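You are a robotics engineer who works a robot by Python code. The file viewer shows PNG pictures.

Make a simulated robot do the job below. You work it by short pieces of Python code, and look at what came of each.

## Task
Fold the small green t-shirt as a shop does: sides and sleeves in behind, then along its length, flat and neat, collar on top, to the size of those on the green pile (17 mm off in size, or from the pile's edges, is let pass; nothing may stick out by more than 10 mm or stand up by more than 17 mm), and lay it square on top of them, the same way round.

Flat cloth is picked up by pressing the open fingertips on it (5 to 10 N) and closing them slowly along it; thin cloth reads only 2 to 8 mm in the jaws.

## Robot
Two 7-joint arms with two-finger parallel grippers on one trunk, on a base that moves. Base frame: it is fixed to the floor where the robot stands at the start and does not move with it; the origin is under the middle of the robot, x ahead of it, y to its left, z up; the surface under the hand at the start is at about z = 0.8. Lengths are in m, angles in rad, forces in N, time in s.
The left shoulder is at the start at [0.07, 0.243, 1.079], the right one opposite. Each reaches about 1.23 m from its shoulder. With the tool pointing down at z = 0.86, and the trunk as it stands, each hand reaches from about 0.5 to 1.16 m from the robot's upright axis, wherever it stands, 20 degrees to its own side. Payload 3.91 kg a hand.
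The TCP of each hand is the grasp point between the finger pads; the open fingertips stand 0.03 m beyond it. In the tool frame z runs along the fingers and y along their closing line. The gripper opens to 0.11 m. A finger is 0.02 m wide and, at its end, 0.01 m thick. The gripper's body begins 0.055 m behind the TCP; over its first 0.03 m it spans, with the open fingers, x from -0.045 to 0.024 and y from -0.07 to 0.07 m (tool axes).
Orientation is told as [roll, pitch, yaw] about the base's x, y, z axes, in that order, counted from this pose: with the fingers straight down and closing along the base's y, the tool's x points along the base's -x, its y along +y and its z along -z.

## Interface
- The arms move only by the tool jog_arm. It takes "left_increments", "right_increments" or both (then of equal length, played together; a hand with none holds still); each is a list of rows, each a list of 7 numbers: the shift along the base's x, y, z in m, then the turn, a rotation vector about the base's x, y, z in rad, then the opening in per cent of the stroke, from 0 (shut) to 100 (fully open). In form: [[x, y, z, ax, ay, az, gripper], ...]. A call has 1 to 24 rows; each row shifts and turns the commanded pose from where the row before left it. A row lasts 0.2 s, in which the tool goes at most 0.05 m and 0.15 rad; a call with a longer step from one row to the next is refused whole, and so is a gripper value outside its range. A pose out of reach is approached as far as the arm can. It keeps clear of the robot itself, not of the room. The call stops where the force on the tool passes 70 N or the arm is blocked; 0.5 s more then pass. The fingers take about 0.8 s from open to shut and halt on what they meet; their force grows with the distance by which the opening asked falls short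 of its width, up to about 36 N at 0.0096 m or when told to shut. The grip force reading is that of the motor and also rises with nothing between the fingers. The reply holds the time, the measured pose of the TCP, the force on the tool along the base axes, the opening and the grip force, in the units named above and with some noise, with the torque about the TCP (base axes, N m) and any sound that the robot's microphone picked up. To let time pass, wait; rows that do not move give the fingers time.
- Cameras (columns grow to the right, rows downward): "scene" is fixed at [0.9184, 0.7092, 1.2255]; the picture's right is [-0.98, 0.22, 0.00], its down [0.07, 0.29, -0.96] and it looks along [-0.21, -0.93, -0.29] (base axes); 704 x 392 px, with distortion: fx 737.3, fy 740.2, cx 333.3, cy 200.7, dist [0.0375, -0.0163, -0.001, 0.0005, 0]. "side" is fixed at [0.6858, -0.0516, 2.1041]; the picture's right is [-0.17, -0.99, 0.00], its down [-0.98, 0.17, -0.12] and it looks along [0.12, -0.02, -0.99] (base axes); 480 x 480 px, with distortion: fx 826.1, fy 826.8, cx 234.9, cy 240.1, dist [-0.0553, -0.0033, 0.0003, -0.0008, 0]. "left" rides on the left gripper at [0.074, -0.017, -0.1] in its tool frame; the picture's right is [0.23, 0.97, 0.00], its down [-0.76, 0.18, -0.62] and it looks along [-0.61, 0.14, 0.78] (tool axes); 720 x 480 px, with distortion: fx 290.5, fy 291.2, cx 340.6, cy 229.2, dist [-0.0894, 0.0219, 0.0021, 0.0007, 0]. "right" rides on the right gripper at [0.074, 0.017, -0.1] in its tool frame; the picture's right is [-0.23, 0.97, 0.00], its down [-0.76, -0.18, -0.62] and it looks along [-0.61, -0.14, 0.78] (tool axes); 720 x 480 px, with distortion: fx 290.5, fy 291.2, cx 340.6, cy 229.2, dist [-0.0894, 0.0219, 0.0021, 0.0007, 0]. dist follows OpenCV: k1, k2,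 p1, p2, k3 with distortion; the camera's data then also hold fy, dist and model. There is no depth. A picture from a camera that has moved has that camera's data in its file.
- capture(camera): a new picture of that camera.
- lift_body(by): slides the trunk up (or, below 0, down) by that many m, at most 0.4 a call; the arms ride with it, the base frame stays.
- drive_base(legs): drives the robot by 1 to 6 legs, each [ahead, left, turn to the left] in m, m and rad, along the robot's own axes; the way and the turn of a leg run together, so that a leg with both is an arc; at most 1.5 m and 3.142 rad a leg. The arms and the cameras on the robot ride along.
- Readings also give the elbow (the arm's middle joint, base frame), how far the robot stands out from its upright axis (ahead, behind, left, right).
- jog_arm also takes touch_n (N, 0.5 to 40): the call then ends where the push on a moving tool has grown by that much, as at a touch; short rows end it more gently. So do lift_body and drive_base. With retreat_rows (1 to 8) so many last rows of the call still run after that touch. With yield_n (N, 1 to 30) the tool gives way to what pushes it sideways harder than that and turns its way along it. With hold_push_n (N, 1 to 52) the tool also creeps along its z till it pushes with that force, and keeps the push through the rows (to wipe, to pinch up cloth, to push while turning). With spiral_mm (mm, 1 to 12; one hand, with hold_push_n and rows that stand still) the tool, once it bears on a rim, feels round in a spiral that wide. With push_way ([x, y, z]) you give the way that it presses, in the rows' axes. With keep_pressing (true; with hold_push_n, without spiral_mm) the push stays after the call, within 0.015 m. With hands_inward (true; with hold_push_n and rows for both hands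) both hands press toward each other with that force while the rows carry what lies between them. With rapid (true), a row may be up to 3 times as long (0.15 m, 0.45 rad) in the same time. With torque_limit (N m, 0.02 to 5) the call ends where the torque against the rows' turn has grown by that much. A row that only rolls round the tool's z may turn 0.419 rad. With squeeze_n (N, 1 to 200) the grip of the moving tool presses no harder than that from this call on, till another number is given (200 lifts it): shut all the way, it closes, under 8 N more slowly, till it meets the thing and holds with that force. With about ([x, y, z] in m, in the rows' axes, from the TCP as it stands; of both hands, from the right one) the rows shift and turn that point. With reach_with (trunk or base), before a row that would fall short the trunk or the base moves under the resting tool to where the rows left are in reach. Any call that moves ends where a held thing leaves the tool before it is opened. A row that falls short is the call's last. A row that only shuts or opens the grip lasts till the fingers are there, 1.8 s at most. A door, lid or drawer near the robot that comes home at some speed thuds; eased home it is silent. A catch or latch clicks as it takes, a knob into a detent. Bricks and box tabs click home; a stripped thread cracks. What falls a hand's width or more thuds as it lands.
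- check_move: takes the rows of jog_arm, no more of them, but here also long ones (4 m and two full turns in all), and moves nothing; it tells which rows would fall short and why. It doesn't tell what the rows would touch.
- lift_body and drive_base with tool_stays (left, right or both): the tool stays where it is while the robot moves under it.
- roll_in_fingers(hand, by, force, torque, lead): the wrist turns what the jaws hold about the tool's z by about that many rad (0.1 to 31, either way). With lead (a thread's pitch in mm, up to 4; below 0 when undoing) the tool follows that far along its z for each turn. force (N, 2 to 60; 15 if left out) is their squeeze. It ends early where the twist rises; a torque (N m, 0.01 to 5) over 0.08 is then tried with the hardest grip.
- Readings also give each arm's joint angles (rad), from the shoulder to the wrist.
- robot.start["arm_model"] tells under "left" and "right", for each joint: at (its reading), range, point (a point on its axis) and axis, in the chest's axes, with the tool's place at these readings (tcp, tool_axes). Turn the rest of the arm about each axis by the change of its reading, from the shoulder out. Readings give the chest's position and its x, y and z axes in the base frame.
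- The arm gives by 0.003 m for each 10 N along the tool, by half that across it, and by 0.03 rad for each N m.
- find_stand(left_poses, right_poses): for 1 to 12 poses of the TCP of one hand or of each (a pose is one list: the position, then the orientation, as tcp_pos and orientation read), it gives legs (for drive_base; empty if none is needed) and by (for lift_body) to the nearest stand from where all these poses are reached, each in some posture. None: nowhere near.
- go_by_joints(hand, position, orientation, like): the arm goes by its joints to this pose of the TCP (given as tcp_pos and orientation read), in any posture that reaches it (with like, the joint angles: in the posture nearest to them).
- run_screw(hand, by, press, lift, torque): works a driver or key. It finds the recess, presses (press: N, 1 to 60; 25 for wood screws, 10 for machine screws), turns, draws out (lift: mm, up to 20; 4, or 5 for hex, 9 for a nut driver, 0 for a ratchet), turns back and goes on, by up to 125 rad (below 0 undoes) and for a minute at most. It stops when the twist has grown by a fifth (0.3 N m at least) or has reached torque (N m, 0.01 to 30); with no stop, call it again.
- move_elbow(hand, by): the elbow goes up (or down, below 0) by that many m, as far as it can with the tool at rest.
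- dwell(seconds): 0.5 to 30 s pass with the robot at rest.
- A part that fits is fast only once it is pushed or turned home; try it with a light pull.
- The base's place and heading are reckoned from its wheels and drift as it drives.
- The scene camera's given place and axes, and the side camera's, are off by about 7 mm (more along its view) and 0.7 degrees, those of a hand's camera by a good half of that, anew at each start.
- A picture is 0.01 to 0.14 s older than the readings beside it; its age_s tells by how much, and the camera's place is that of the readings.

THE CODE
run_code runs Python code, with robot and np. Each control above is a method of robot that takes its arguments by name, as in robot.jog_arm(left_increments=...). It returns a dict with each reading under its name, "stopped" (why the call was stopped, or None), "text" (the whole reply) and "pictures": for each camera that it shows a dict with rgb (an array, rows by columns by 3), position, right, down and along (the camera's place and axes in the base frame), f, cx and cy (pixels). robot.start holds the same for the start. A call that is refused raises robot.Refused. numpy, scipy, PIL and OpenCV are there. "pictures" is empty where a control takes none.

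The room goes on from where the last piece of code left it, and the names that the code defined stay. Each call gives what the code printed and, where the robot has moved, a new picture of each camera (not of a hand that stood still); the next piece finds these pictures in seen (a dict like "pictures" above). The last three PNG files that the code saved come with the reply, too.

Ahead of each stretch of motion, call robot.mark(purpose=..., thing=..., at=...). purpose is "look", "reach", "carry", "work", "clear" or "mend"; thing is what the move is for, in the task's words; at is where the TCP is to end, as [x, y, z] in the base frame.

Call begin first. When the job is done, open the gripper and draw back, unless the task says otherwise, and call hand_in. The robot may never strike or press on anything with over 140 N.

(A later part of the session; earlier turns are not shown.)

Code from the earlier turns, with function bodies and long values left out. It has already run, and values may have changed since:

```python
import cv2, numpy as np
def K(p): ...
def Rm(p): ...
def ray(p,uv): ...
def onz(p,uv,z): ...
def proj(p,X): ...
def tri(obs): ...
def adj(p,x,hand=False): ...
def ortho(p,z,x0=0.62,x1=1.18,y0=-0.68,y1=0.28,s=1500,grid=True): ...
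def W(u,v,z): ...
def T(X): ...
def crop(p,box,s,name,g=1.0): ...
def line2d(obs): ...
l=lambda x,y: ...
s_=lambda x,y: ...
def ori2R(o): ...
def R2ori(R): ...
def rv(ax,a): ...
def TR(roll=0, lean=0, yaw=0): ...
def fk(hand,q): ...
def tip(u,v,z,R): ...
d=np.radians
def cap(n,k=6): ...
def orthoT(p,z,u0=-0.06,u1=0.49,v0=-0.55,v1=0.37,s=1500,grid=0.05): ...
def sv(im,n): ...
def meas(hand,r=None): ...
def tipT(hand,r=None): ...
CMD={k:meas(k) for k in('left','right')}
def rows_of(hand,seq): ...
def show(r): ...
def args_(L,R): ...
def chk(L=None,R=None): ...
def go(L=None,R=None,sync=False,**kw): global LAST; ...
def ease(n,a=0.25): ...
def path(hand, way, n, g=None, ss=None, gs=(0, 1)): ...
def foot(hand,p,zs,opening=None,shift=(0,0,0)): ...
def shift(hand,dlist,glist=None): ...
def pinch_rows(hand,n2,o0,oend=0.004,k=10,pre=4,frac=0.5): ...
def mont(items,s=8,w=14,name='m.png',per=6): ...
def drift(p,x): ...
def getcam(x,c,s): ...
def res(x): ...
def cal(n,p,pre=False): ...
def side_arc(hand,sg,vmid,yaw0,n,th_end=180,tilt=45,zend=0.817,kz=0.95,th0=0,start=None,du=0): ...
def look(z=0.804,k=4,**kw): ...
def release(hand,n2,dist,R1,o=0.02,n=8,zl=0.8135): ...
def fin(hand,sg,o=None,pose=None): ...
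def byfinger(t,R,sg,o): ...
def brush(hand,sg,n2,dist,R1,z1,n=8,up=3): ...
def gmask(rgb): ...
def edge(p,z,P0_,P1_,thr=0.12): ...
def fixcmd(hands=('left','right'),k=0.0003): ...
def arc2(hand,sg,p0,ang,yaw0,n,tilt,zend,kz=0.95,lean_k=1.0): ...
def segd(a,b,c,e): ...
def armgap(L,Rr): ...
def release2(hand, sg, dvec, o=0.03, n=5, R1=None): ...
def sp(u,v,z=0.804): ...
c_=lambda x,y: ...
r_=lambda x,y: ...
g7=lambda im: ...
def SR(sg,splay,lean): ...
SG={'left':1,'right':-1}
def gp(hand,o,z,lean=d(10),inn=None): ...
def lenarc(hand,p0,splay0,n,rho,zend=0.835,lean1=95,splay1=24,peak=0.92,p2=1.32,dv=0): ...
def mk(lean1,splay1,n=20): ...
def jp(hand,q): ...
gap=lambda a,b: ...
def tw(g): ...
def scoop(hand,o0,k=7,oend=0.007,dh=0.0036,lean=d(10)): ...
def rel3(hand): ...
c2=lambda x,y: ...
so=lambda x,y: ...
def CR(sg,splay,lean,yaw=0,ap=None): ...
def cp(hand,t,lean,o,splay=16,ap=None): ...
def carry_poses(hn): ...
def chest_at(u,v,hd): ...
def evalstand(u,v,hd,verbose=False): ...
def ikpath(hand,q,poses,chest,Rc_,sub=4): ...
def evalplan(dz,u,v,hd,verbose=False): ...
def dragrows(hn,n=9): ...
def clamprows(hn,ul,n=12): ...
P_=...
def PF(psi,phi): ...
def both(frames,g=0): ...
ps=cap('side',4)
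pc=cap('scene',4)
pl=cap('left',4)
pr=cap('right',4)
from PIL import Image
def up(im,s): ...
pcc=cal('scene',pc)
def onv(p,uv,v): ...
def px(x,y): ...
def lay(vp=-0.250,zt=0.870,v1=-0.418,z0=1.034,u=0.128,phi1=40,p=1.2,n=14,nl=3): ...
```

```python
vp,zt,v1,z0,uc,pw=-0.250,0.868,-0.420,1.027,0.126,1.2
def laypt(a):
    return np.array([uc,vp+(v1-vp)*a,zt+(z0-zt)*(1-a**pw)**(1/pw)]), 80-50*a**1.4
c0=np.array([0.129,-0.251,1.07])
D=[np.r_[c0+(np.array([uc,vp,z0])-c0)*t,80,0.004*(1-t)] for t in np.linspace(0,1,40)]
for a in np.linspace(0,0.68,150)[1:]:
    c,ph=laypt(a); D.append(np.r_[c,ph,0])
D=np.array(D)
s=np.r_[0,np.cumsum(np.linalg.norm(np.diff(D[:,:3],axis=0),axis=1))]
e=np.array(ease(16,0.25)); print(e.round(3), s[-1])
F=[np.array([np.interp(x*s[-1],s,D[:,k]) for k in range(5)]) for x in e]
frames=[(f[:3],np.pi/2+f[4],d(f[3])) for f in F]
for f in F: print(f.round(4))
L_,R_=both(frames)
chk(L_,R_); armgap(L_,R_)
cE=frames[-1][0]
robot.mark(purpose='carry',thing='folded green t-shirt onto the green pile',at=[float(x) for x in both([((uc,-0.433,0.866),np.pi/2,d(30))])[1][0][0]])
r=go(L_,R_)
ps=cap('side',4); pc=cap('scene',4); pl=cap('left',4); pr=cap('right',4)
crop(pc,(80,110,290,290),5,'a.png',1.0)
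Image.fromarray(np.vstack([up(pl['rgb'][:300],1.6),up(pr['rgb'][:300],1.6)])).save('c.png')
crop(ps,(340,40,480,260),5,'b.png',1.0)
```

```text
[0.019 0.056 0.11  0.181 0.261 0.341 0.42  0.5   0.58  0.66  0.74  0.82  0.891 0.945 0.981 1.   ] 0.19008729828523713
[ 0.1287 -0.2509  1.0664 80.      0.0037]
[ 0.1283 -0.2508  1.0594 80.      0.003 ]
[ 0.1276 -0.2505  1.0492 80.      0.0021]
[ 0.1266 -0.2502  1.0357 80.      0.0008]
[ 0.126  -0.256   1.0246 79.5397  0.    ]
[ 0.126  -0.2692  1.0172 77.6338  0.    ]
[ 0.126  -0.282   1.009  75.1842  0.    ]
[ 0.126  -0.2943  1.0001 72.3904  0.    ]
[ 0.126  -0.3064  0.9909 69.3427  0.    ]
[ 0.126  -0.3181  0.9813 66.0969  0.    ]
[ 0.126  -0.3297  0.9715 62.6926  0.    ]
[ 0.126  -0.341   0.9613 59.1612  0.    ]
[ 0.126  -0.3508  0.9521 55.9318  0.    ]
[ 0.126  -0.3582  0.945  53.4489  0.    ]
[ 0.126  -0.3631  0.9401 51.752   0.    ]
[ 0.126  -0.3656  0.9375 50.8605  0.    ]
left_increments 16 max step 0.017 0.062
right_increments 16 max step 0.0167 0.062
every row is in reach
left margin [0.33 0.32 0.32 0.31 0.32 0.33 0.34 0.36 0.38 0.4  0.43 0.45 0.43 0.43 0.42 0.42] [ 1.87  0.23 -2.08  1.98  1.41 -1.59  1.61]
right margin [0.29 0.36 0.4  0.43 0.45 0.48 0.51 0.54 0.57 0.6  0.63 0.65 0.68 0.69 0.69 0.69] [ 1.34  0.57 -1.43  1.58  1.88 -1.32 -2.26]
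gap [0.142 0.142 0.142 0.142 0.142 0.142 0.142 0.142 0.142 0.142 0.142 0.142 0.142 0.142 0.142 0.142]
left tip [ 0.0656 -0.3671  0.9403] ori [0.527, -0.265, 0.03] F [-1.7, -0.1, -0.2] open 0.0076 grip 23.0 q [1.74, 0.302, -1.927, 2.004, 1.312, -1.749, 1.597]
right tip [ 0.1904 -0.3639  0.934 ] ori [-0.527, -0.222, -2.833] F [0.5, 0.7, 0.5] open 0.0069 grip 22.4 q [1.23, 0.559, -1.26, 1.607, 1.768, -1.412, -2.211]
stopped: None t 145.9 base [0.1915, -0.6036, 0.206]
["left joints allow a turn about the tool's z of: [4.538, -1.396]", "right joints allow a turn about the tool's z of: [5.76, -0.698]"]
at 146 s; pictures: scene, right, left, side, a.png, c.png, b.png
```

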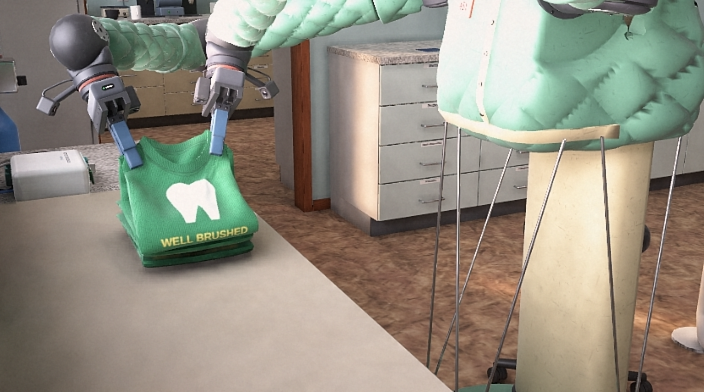

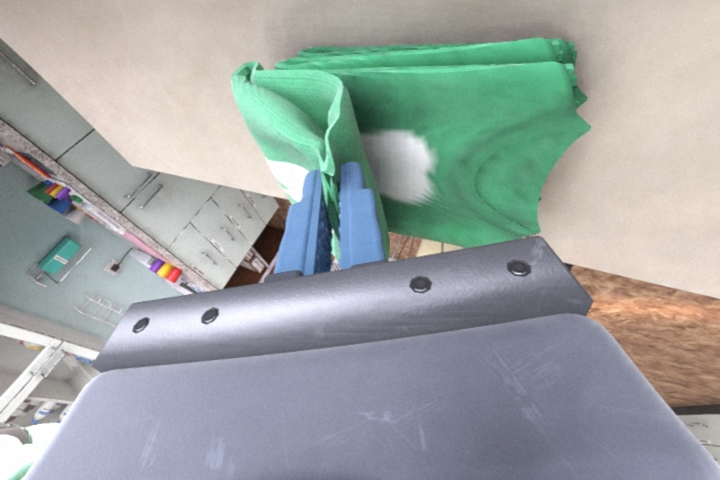

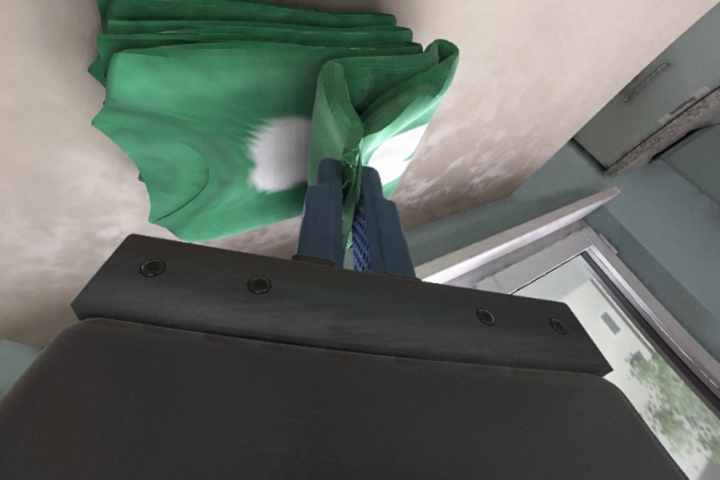

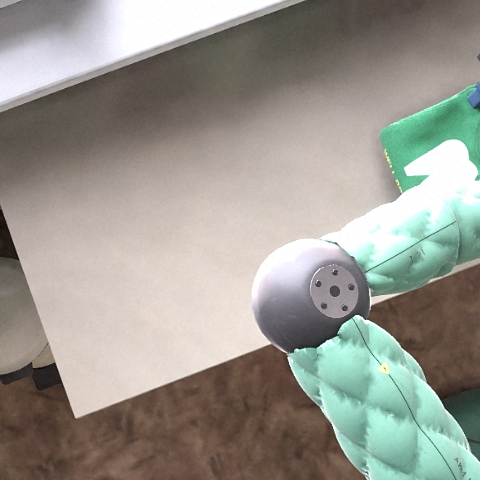

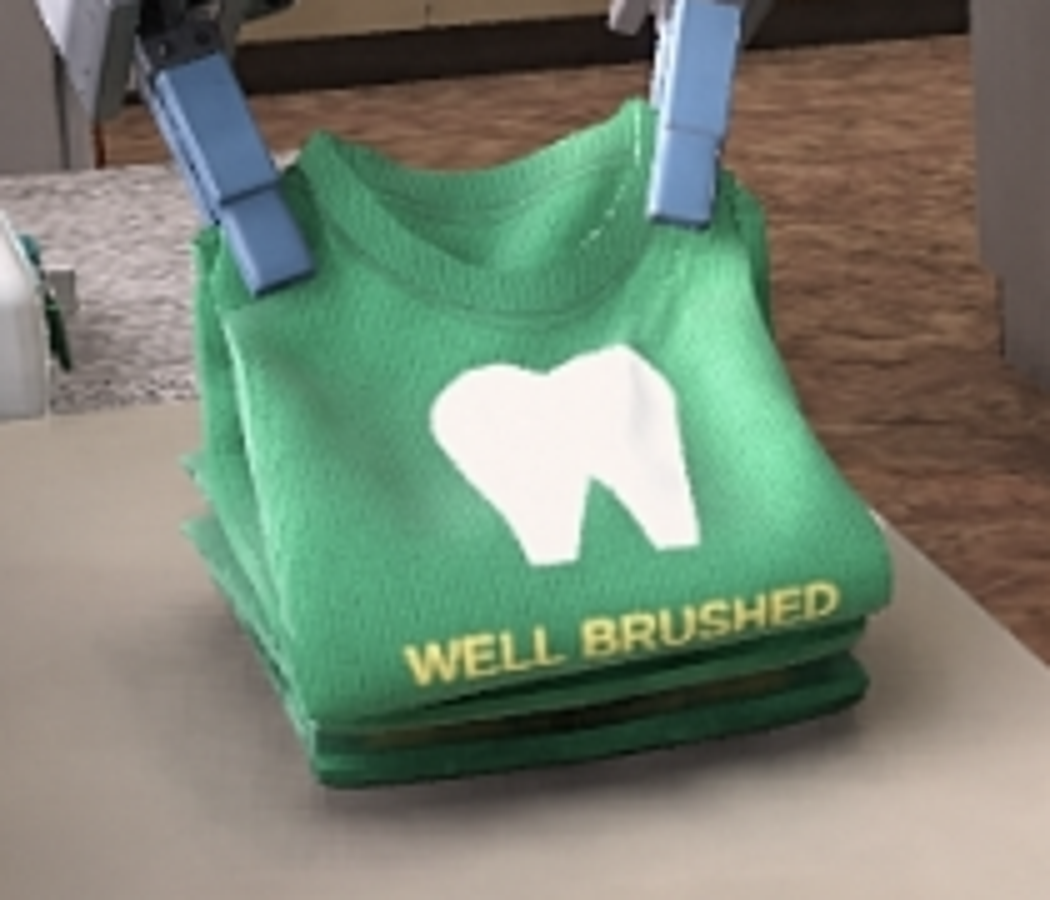

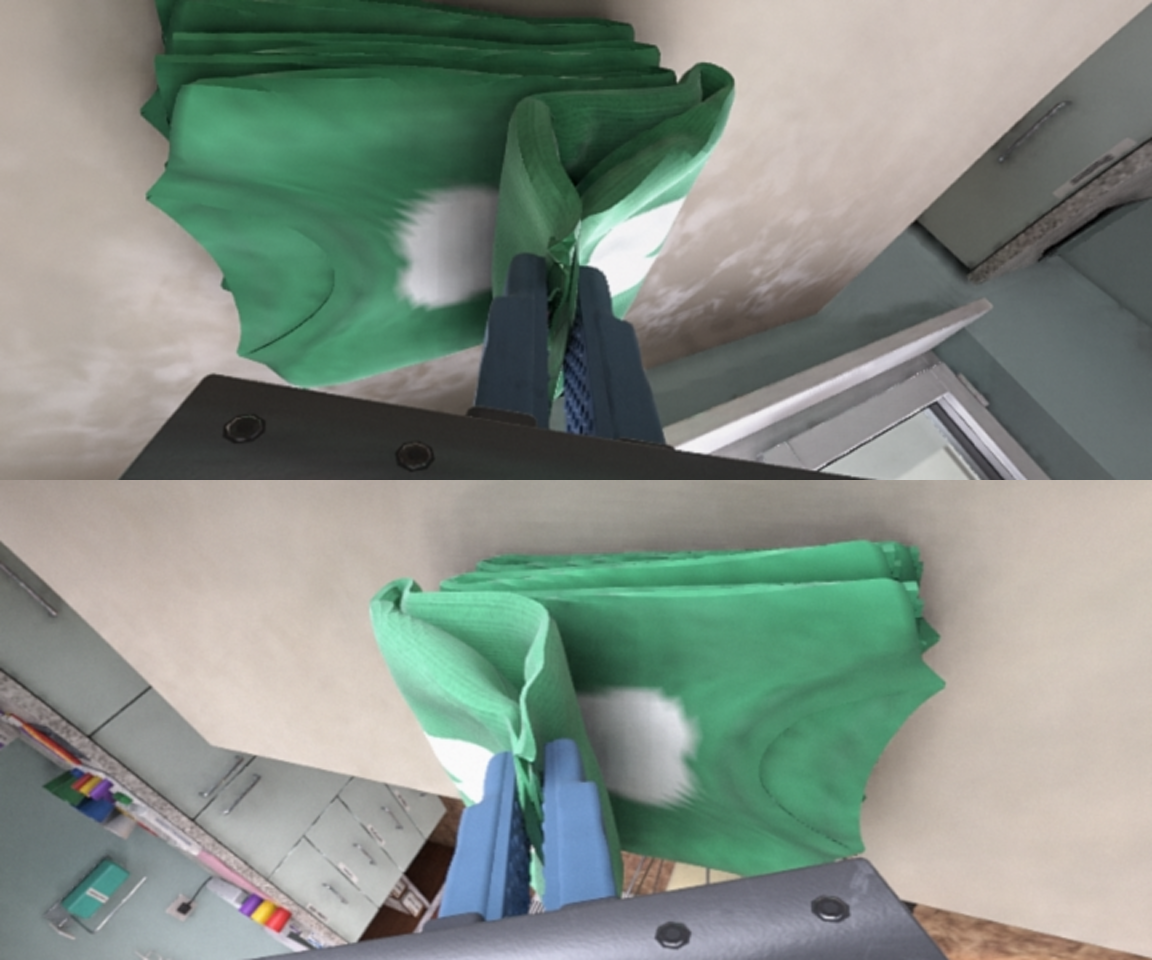

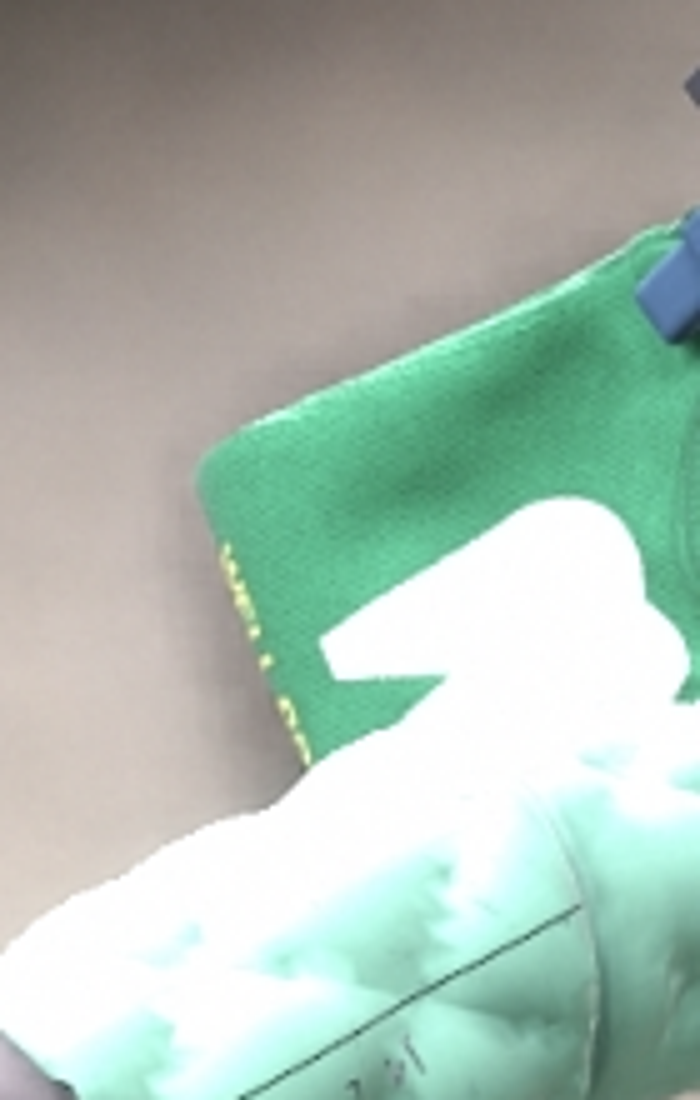

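```python
M1=dict(l=pl,r=pr,s=ps,c=pc)
plc=cal('left',pl); prc=cal('right',pr); pcc=cal('scene',pc); psc=cal('side',ps)
def q(x,y): return ((x+0.5)/1.6-0.5,(y+0.5)/1.6-0.5)
for lab,(A,B) in {'cal':(plc,prc),'raw':(pl,pr)}.items():
    print(lab)
    for n,a,b in [('near tip',(147,197),(863,373)),('far tip',(238,354),(945,203))]:
        o=tri([(A,q(*a)),(B,q(*b))]); print(n,o, T(np.array(o[0] if isinstance(o,tuple) else o)).round(4))
    for n,p,a,z in [('near shoulder',A,(180,85),0.85),('near tip',A,(147,197),0.848),('near fold',A,(675,72),0.85),('near mid',A,(400,68),0.852),('far shoulder',B,(895,98),0.85),('far tip',B,(945,203),0.848),('far fold',B,(441,102),0.85),('far mid',B,(700,106),0.852),
                    ('pk near fold',A,(715,64),0.865),('pk near lower',A,(600,92),0.86),('pk far fold',B,(392,100),0.865),('pk far lower',B,(490,111),0.86)]:
        print(n,T(np.array(onz(p,q(*a),z)).reshape(3)).round(4))
im=[orthoT(p,0.853,u0=-0.0,u1=0.26,v0=-0.52,v1=-0.2,s=2500,grid=0.02) for p in (plc,prc)]
print(type(im[0]))
Image.fromarray(np.vstack([np.array(i) for i in im])).save('a.png')
```

```text
cal
near tip (array([ 0.8736, -0.5832,  0.8521]), [array([ 0.1, -0. ]), array([0.1, 0. ])]) [ 0.0793 -0.481   0.8521]
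far tip (array([ 0.9711, -0.5635,  0.8502]), [array([ 0.4, -0.2]), array([0.6, 0.2])]) [ 0.1788 -0.4801  0.8502]
near shoulder [ 0.0434 -0.4583  0.85  ]
near tip [ 0.0822 -0.4823  0.848 ]
near fold [ 0.0406 -0.2661  0.85  ]
near mid [ 0.0395 -0.3911  0.852 ]
far shoulder [ 0.2137 -0.4545  0.85  ]
far tip [ 0.1774 -0.4804  0.848 ]
far fold [ 0.2133 -0.2765  0.85  ]
far mid [ 0.2107 -0.395   0.852 ]
pk near fold [ 0.0293 -0.2603  0.865 ]
pk near lower [ 0.0451 -0.3114  0.86  ]
pk far fold [ 0.2226 -0.263   0.865 ]
pk far lower [ 0.2133 -0.3101  0.86  ]
raw
near tip (array([ 0.8722, -0.5814,  0.8486]), [array([ 1.9, -0.5]), array([1.2, 0.5])]) [ 0.0783 -0.479   0.8486]
far tip (array([ 0.9708, -0.5614,  0.8479]), [array([ 1.6, -0.6]), array([2.6, 0.7])]) [ 0.1789 -0.478   0.8479]
near shoulder [ 0.0399 -0.456   0.85  ]
near tip [ 0.0789 -0.4801  0.848 ]
near fold [ 0.0374 -0.2641  0.85  ]
near mid [ 0.0361 -0.3888  0.852 ]
far shoulder [ 0.215  -0.4512  0.85  ]
far tip [ 0.1792 -0.4767  0.848 ]
far fold [ 0.2146 -0.2748  0.85  ]
far mid [ 0.212  -0.3924  0.852 ]
pk near fold [ 0.0261 -0.2584  0.865 ]
pk near lower [ 0.0418 -0.3092  0.86  ]
pk far fold [ 0.2236 -0.2615  0.865 ]
pk far lower [ 0.2146 -0.3083  0.86  ]
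<class 'numpy.ndarray'>
at 146 s; pictures: a.png
```

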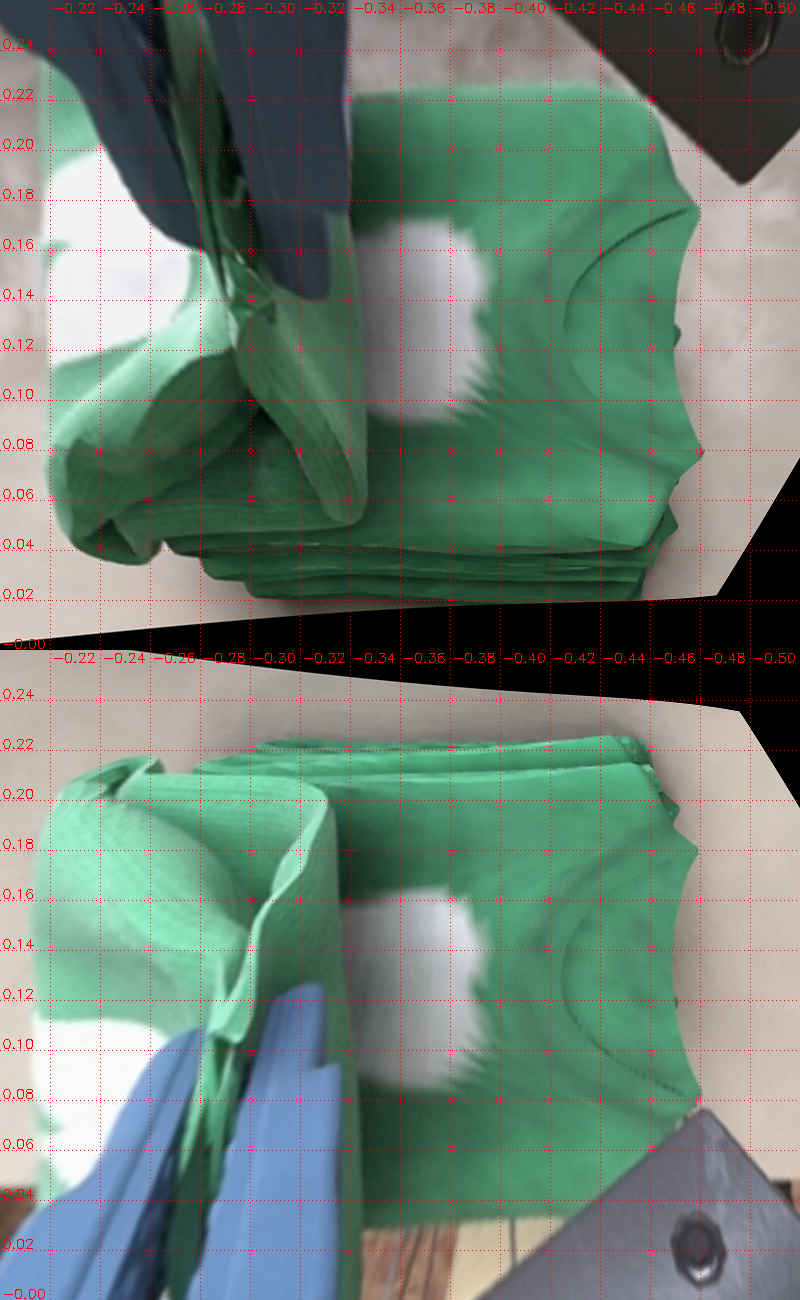

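```python
from scipy.interpolate import CubicSpline
K=np.array([[0.126,-0.3656,0.9375,50.86],[0.127,-0.392,0.922,44],[0.128,-0.415,0.897,36.5],[0.128,-0.431,0.869,30]])
sk=np.r_[0,np.cumsum(np.linalg.norm(np.diff(K[:,:3],axis=0),axis=1))]
cs=CubicSpline(sk/sk[-1],K,bc_type='natural')
F=cs(np.array(ease(11,0.3))); print(F.round(4))
L_,R_=both([(f[:3],np.pi/2,d(f[3])) for f in F])
chk(L_,R_); armgap(L_,R_)
r=go(L_,R_)
ps=cap('side',4); pc=cap('scene',4); pl=cap('left',4); pr=cap('right',4)
crop(pc,(80,140,290,290),5,'a.png',1.0)
Image.fromarray(np.vstack([up(pl['rgb'][:300],1.6),up(pr['rgb'][:300],1.6)])).save('c.png')
crop(ps,(340,40,480,260),5,'b.png',1.0)
```

```text
[[ 0.1261 -0.3684  0.9361 50.1598]
 [ 0.1263 -0.374   0.9332 48.7574]
 [ 0.1266 -0.3822  0.9286 46.651 ]
 [ 0.127  -0.392   0.922  44.009 ]
 [ 0.1274 -0.4009  0.9142 41.3332]
 [ 0.1278 -0.4089  0.9053 38.6938]
 [ 0.128  -0.416   0.8956 36.1391]
 [ 0.1281 -0.4221  0.8855 33.7226]
 [ 0.1281 -0.4266  0.8773 31.8476]
 [ 0.128  -0.4296  0.8718 30.6131]
 [ 0.128  -0.431   0.869  30.    ]]
left_increments 11 max step 0.0134 0.047
right_increments 11 max step 0.0132 0.047
every row is in reach
left margin [0.35 0.38 0.38 0.37 0.36 0.34 0.31 0.29 0.27 0.26 0.25] [ 1.8  -0.1  -2.23  1.72  1.5  -1.76  1.58]
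right margin [0.61 0.62 0.64 0.66 0.62 0.58 0.54 0.5  0.47 0.45 0.44] [ 0.91  0.62 -0.98  1.54  1.87 -1.34 -2.56]
gap [0.142 0.142 0.142 0.142 0.142 0.142 0.142 0.142 0.142 0.142 0.142]
left tip [ 0.067 -0.433  0.872] ori [0.904, -0.188, -0.054] F [-3.5, 0.8, 3.1] open 0.0079 grip 23.6 q [1.745, -0.047, -2.157, 1.742, 1.436, -1.854, 1.588]
right tip [ 0.1927 -0.4284  0.8704] ori [-0.902, -0.164, -2.759] F [-1.4, 2.2, 10.5] open 0.0073 grip 23.0 q [0.997, 0.674, -1.11, 1.566, 1.963, -1.248, -2.583]
stopped: None t 148.7 base [0.1915, -0.6036, 0.206]
["left joints allow a turn about the tool's z of: [4.538, -1.396]", "right joints allow a turn about the tool's z of: [6.109, -0.349]"]
at 149 s; pictures: scene, right, left, side, a.png, c.png, b.png
```

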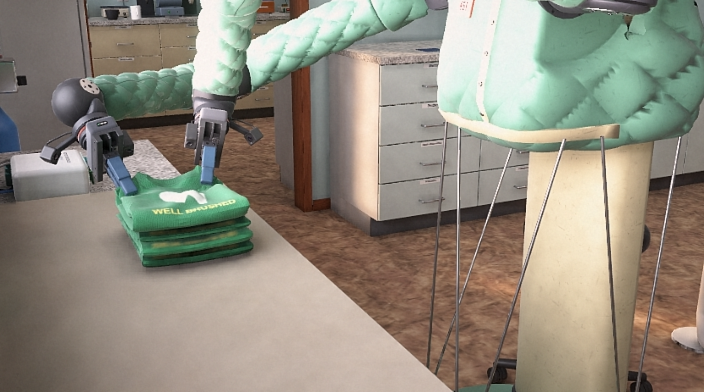

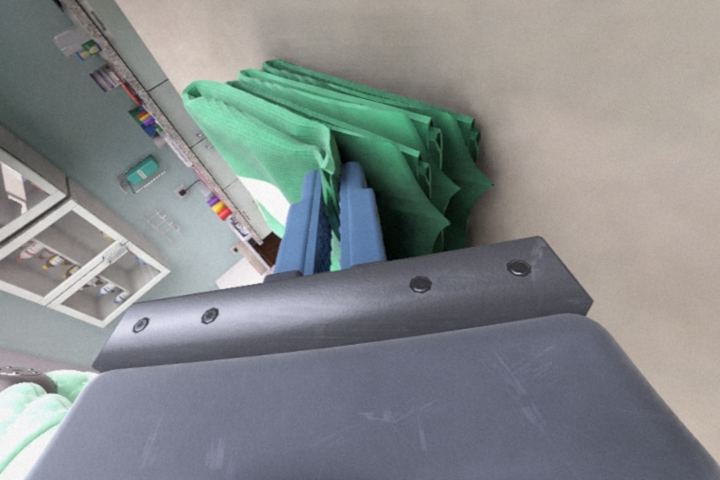

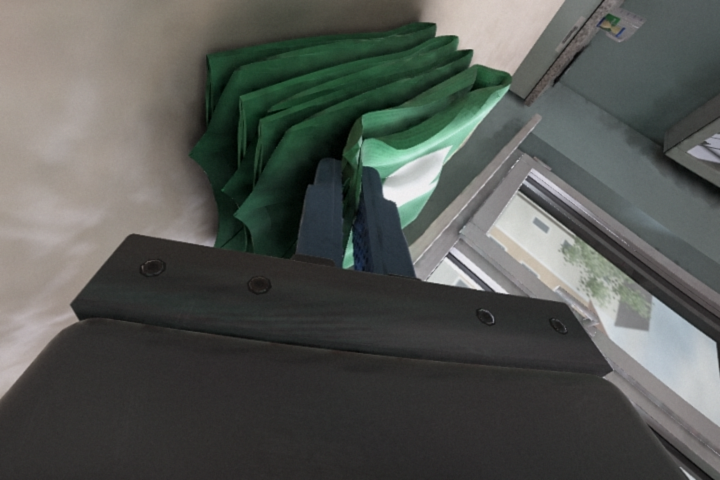

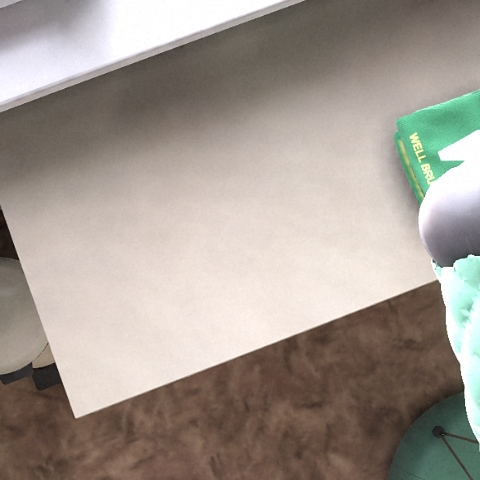

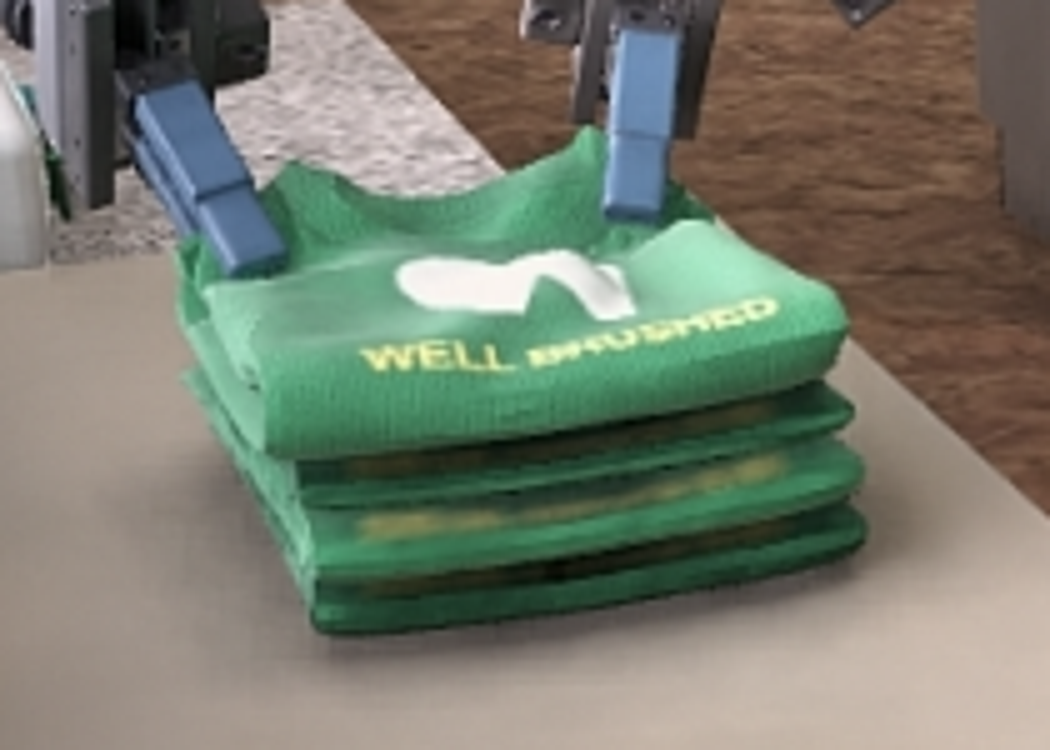

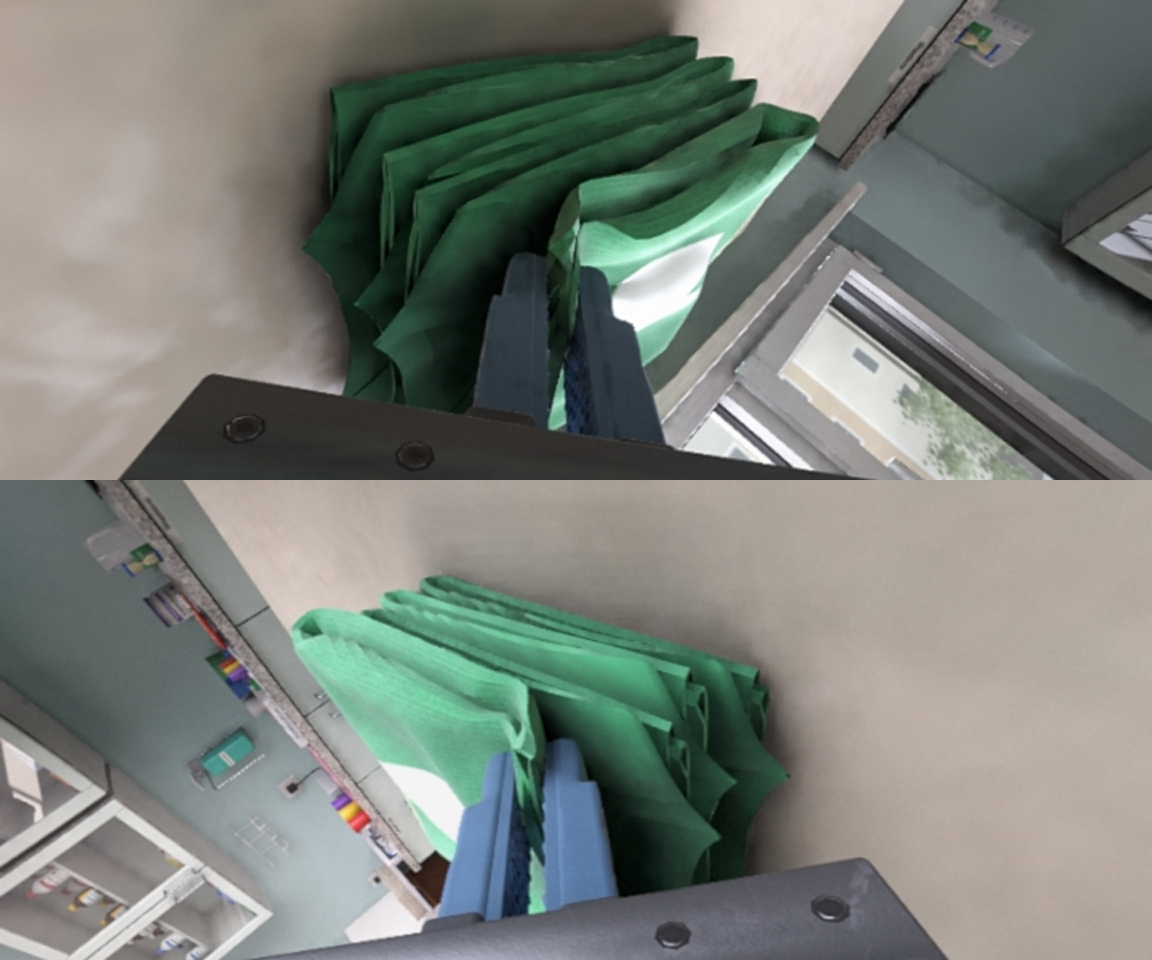

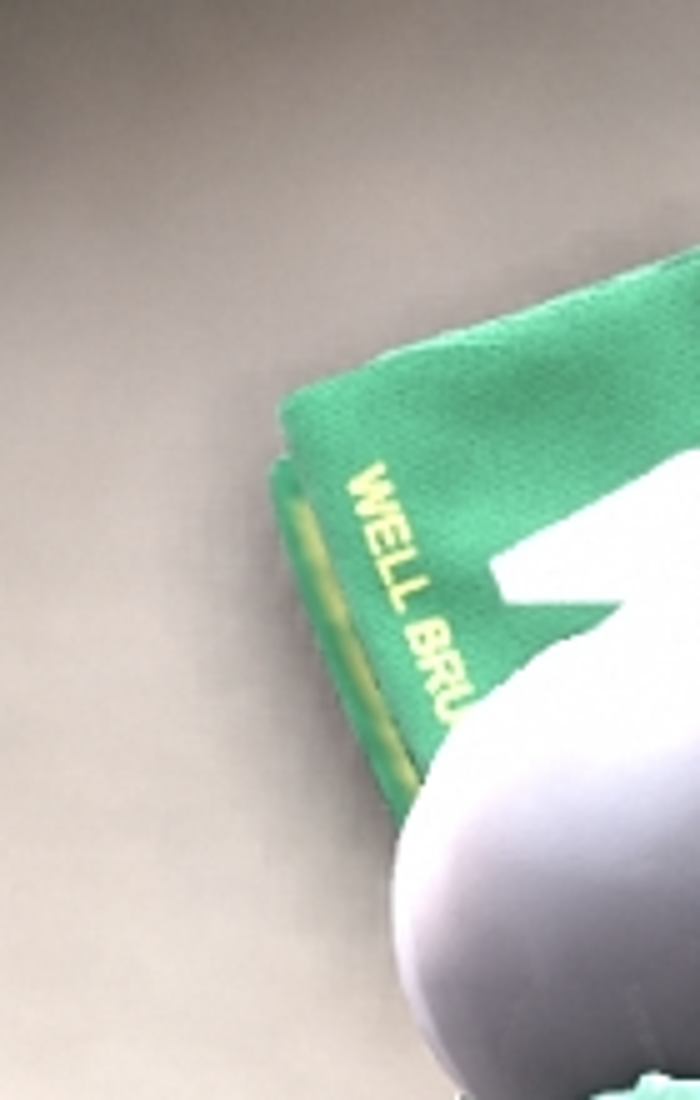

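```python
M2=dict(l=pl,r=pr,s=ps,c=pc)
plc=cal('left',pl); prc=cal('right',pr); pcc=cal('scene',pc); psc=cal('side',ps)
for n,uv in [('box top right back',(78,150)),('box top right front',(88,163)),('box bottom',(88,193)),('table far edge',(110,191)),('counter far',(145,140))]:
    print(n,[onv(pcc,uv,v).round(3).tolist() for v in (-0.6,-0.7,-0.8,-0.9,-1.0)], T(np.array(onz(pcc,uv,0.8)).reshape(3)).round(3))
def px(x,y): return (80+(x+0.5)/5-0.5, 140+(y+0.5)/5-0.5)
for n,(x,y),v in [('pk fold far bot',(268,455),-0.272),('pk fold far top',(270,368),-0.278),('pk fold near',(848,330),-0.27),('pk near top',(835,293),-0.28),('pile far',(300,490),-0.27),('pile near',(855,410),-0.27),('hump',(690,222),-0.39),('far tip',(295,160),-0.47),('near tip',(590,125),-0.47),('far sh',(175,250),-0.455),('pile sh',(180,325),-0.46)]:
    print(n, onv(pcc,px(x,y),v).round(4))
print(T(plc['position']),T(prc['position']))
print(fin('right',-SG['right'],0.0073,meas('right')),fin('left',-SG['left'],0.0079,meas('left')))
print(CMD, [T(CMD[h][0]+0.03*CMD[h][1][:,2]) for h in CMD])
```

```text
Traceback (most recent call last):
  File "code75", line 5, in <module>
    print(n,[onv(pcc,uv,v).round(3).tolist() for v in (-0.6,-0.7,-0.8,-0.9,-1.0)], T(np.array(onz(pcc,uv,0.8)).reshape(3)).round(3))
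             ~~~^^^^^^^^^^
  File "code71", line 3, in onv
    a=T(np.array(onz(p,uv,0.8)).reshape(3)); b=T(np.array(onz(p,uv,1.0)).reshape(3))
                 ~~~^^^^^^^^^^
  File "code2", line 8, in onz
    d=ray(p,uv); t=(z-p['position'][2])/d[:,2]; return p['position']+d*t[:,None]
  File "code2", line 5, in ray
    n=cv2.undistortPointsIter(np.array(uv,float).reshape(-1,1,2),K(p),np.array(p['dist'],float),None,None,(3,100,1e-9)).reshape(-1,2)
                                                                 ~^^^
TypeError: 'numpy.ndarray' object is not callable
at 149 s; pictures: none, as the robot has not moved
```

```python
def K(p): return np.array([[p['f'],0,p['cx']],[0,p.get('fy',p['f']),p['cy']],[0,0,1]],float)
import types
used=set()
for n_,f_ in list(globals().items()):
    if isinstance(f_,types.FunctionType):
        for nm in f_.__code__.co_names:
            if nm in ('q','s','e','D','F','cs','px','im','o','A','B','c','a','f','sk','r','up','lay','M1','M2','z0','zt','vp','v1','uc','pw','c0'): used.add((n_,nm))
print(used)
for n,uv in [('box top right back',(78,150)),('box top right front',(88,163)),('box bottom',(88,193)),('table far edge',(110,191)),('counter far',(145,140))]:
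    print(n,[onv(pcc,uv,v).round(3).tolist() for v in (-0.6,-0.7,-0.8,-0.9,-1.0)], T(np.array(onz(pcc,uv,0.8)).reshape(3)).round(3))
def px(x,y): return (80+(x+0.5)/5-0.5, 140+(y+0.5)/5-0.5)
for n,(x,y),v in [('pk fold far bot',(268,455),-0.272),('pk fold far top',(270,368),-0.278),('pk fold near',(848,330),-0.27),('pk near top',(835,293),-0.28),('pile far',(300,490),-0.27),('pile near',(855,410),-0.27),('hump',(690,222),-0.39),('far tip',(295,160),-0.47),('near tip',(590,125),-0.47),('far sh',(175,250),-0.455),('pile sh',(180,325),-0.46)]:
    print(n, onv(pcc,px(x,y),v).round(4))
print(T(plc['position']),T(prc['position']))
print(fin('right',-SG['right'],0.0073,meas('right')),fin('left',-SG['left'],0.0079,meas('left')))
print([T(CMD[h][0]+0.03*CMD[h][1][:,2]) for h in CMD])
```

```text
{('laypt', 'vp'), ('laypt', 'v1'), ('laypt', 'pw'), ('laypt', 'uc'), ('laypt', 'z0'), ('laypt', 'zt')}
box top right back [[0.26, -0.6, 0.919], [0.253, -0.7, 0.897], [0.245, -0.8, 0.874], [0.238, -0.9, 0.852], [0.23, -1.0, 0.83]] [ 0.221 -1.133  0.8  ]
box top right front [[0.245, -0.6, 0.893], [0.237, -0.7, 0.869], [0.228, -0.8, 0.845], [0.22, -0.9, 0.821], [0.211, -1.0, 0.797]] [ 0.213 -0.986  0.8  ]
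box bottom [[0.251, -0.6, 0.837], [0.243, -0.7, 0.809], [0.234, -0.8, 0.78], [0.226, -0.9, 0.752], [0.218, -1.0, 0.724]] [ 0.24  -0.731  0.8  ]
table far edge [[0.212, -0.6, 0.836], [0.201, -0.7, 0.808], [0.19, -0.8, 0.78], [0.179, -0.9, 0.751], [0.168, -1.0, 0.723]] [ 0.198 -0.728  0.8  ]
counter far [[0.14, -0.6, 0.927], [0.124, -0.7, 0.905], [0.108, -0.8, 0.883], [0.092, -0.9, 0.862], [0.076, -1.0, 0.84]] [ 0.047 -1.184  0.8  ]
pk fold far bot [ 0.22   -0.272   0.8654]
pk fold far top [ 0.2166 -0.278   0.8899]
pk fold near [ 0.0432 -0.27    0.8819]
pk near top [ 0.0439 -0.28    0.8911]
pile far [ 0.212  -0.27    0.8541]
pile near [ 0.0418 -0.27    0.8556]
hump [ 0.0605 -0.39    0.8873]
far tip [ 0.1761 -0.47    0.9015]
near tip [ 0.0741 -0.47    0.9034]
far sh [ 0.2198 -0.455   0.8787]
pile sh [ 0.2198 -0.46    0.851 ]
[-0.0382 -0.5241  0.9226] [ 0.2965 -0.526   0.9247]
[ 0.1927 -0.4307  0.8676] [ 0.067  -0.4356  0.8689]
[array([ 0.0678, -0.4332,  0.8709]), array([ 0.1935, -0.4286,  0.867 ])]
at 149 s; pictures: none, as the robot has not moved
```

```python
way=[(0,0.004,0),(0,0.008,14),(-0.001,0.011,24),(-0.002,0.012,24),(-0.004,0.012,24),(-0.010,0.013,24),(-0.020,0.015,24),(-0.032,0.017,24),(-0.044,0.020,24),(-0.056,0.025,24),(-0.066,0.034,24),(-0.074,0.048,24),(-0.079,0.066,24),(-0.081,0.084,24),(-0.081,0.098,24),(-0.081,0.106,24),(-0.081,0.109,24)]
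ph=[30]*10+[31,33,37,42,46,49,50]
cb=np.array([0.128,-0.431,0.869])
L_=[];R_=[]
for i,((dv,dz,g),p_) in enumerate(zip(way,ph)):
    a_,b_=both([(cb+np.array([-0.001*min(1,i+1),dv,dz]),np.pi/2,d(p_))],g)
    L_+=a_; R_+=b_
chk(L_,R_); armgap(L_,R_)
robot.mark(purpose='clear',thing='folded green t-shirt on the green pile',at=[float(x) for x in R_[-1][0]])
r=go(L_,R_)
ps=cap('side',4); pc=cap('scene',4); pl=cap('left',4); pr=cap('right',4)
crop(pc,(80,140,290,290),5,'a.png',1.0)
Image.fromarray(np.vstack([up(pl['rgb'][:300],1.6),up(pr['rgb'][:300],1.6)])).save('c.png')
crop(ps,(340,40,480,260),5,'b.png',1.0)
```

```text
left_increments 17 max step 0.0198 0.087
right_increments 17 max step 0.0196 0.087
every row is in reach
left margin [0.24 0.25 0.25 0.25 0.25 0.25 0.24 0.24 0.23 0.22 0.22 0.23 0.26 0.3  0.34 0.37 0.38] [ 1.92 -0.02 -2.03  1.76  1.58 -1.6   1.59]
right margin [0.43 0.44 0.45 0.45 0.46 0.45 0.45 0.44 0.44 0.43 0.44 0.47 0.51 0.49 0.47 0.47 0.48] [ 1.21  0.74 -1.16  1.62  1.85 -1.53 -2.35]
gap [0.142 0.142 0.142 0.142 0.142 0.142 0.142 0.142 0.142 0.141 0.141 0.142 0.142 0.142 0.142 0.142 0.142]
left tip [ 0.0665 -0.514   0.9806] ori [0.548, -0.26, 0.023] F [-1.8, -0.9, -0.5] open 0.0267 grip 0.0 q [1.868, 0.003, -1.958, 1.785, 1.529, -1.684, 1.613]
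right tip [ 0.1922 -0.5115  0.975 ] ori [-0.536, -0.218, -2.833] F [0.2, 1.1, 0.4] open 0.0264 grip 0.1 q [1.223, 0.761, -1.176, 1.655, 1.854, -1.511, -2.335]
stopped: None t 152.7 base [0.1915, -0.6036, 0.206]
["left joints allow a turn about the tool's z of: [4.538, -1.396]", "right joints allow a turn about the tool's z of: [5.934, -0.698]"]
at 153 s; pictures: scene, right, left, side, a.png, c.png, b.png
```

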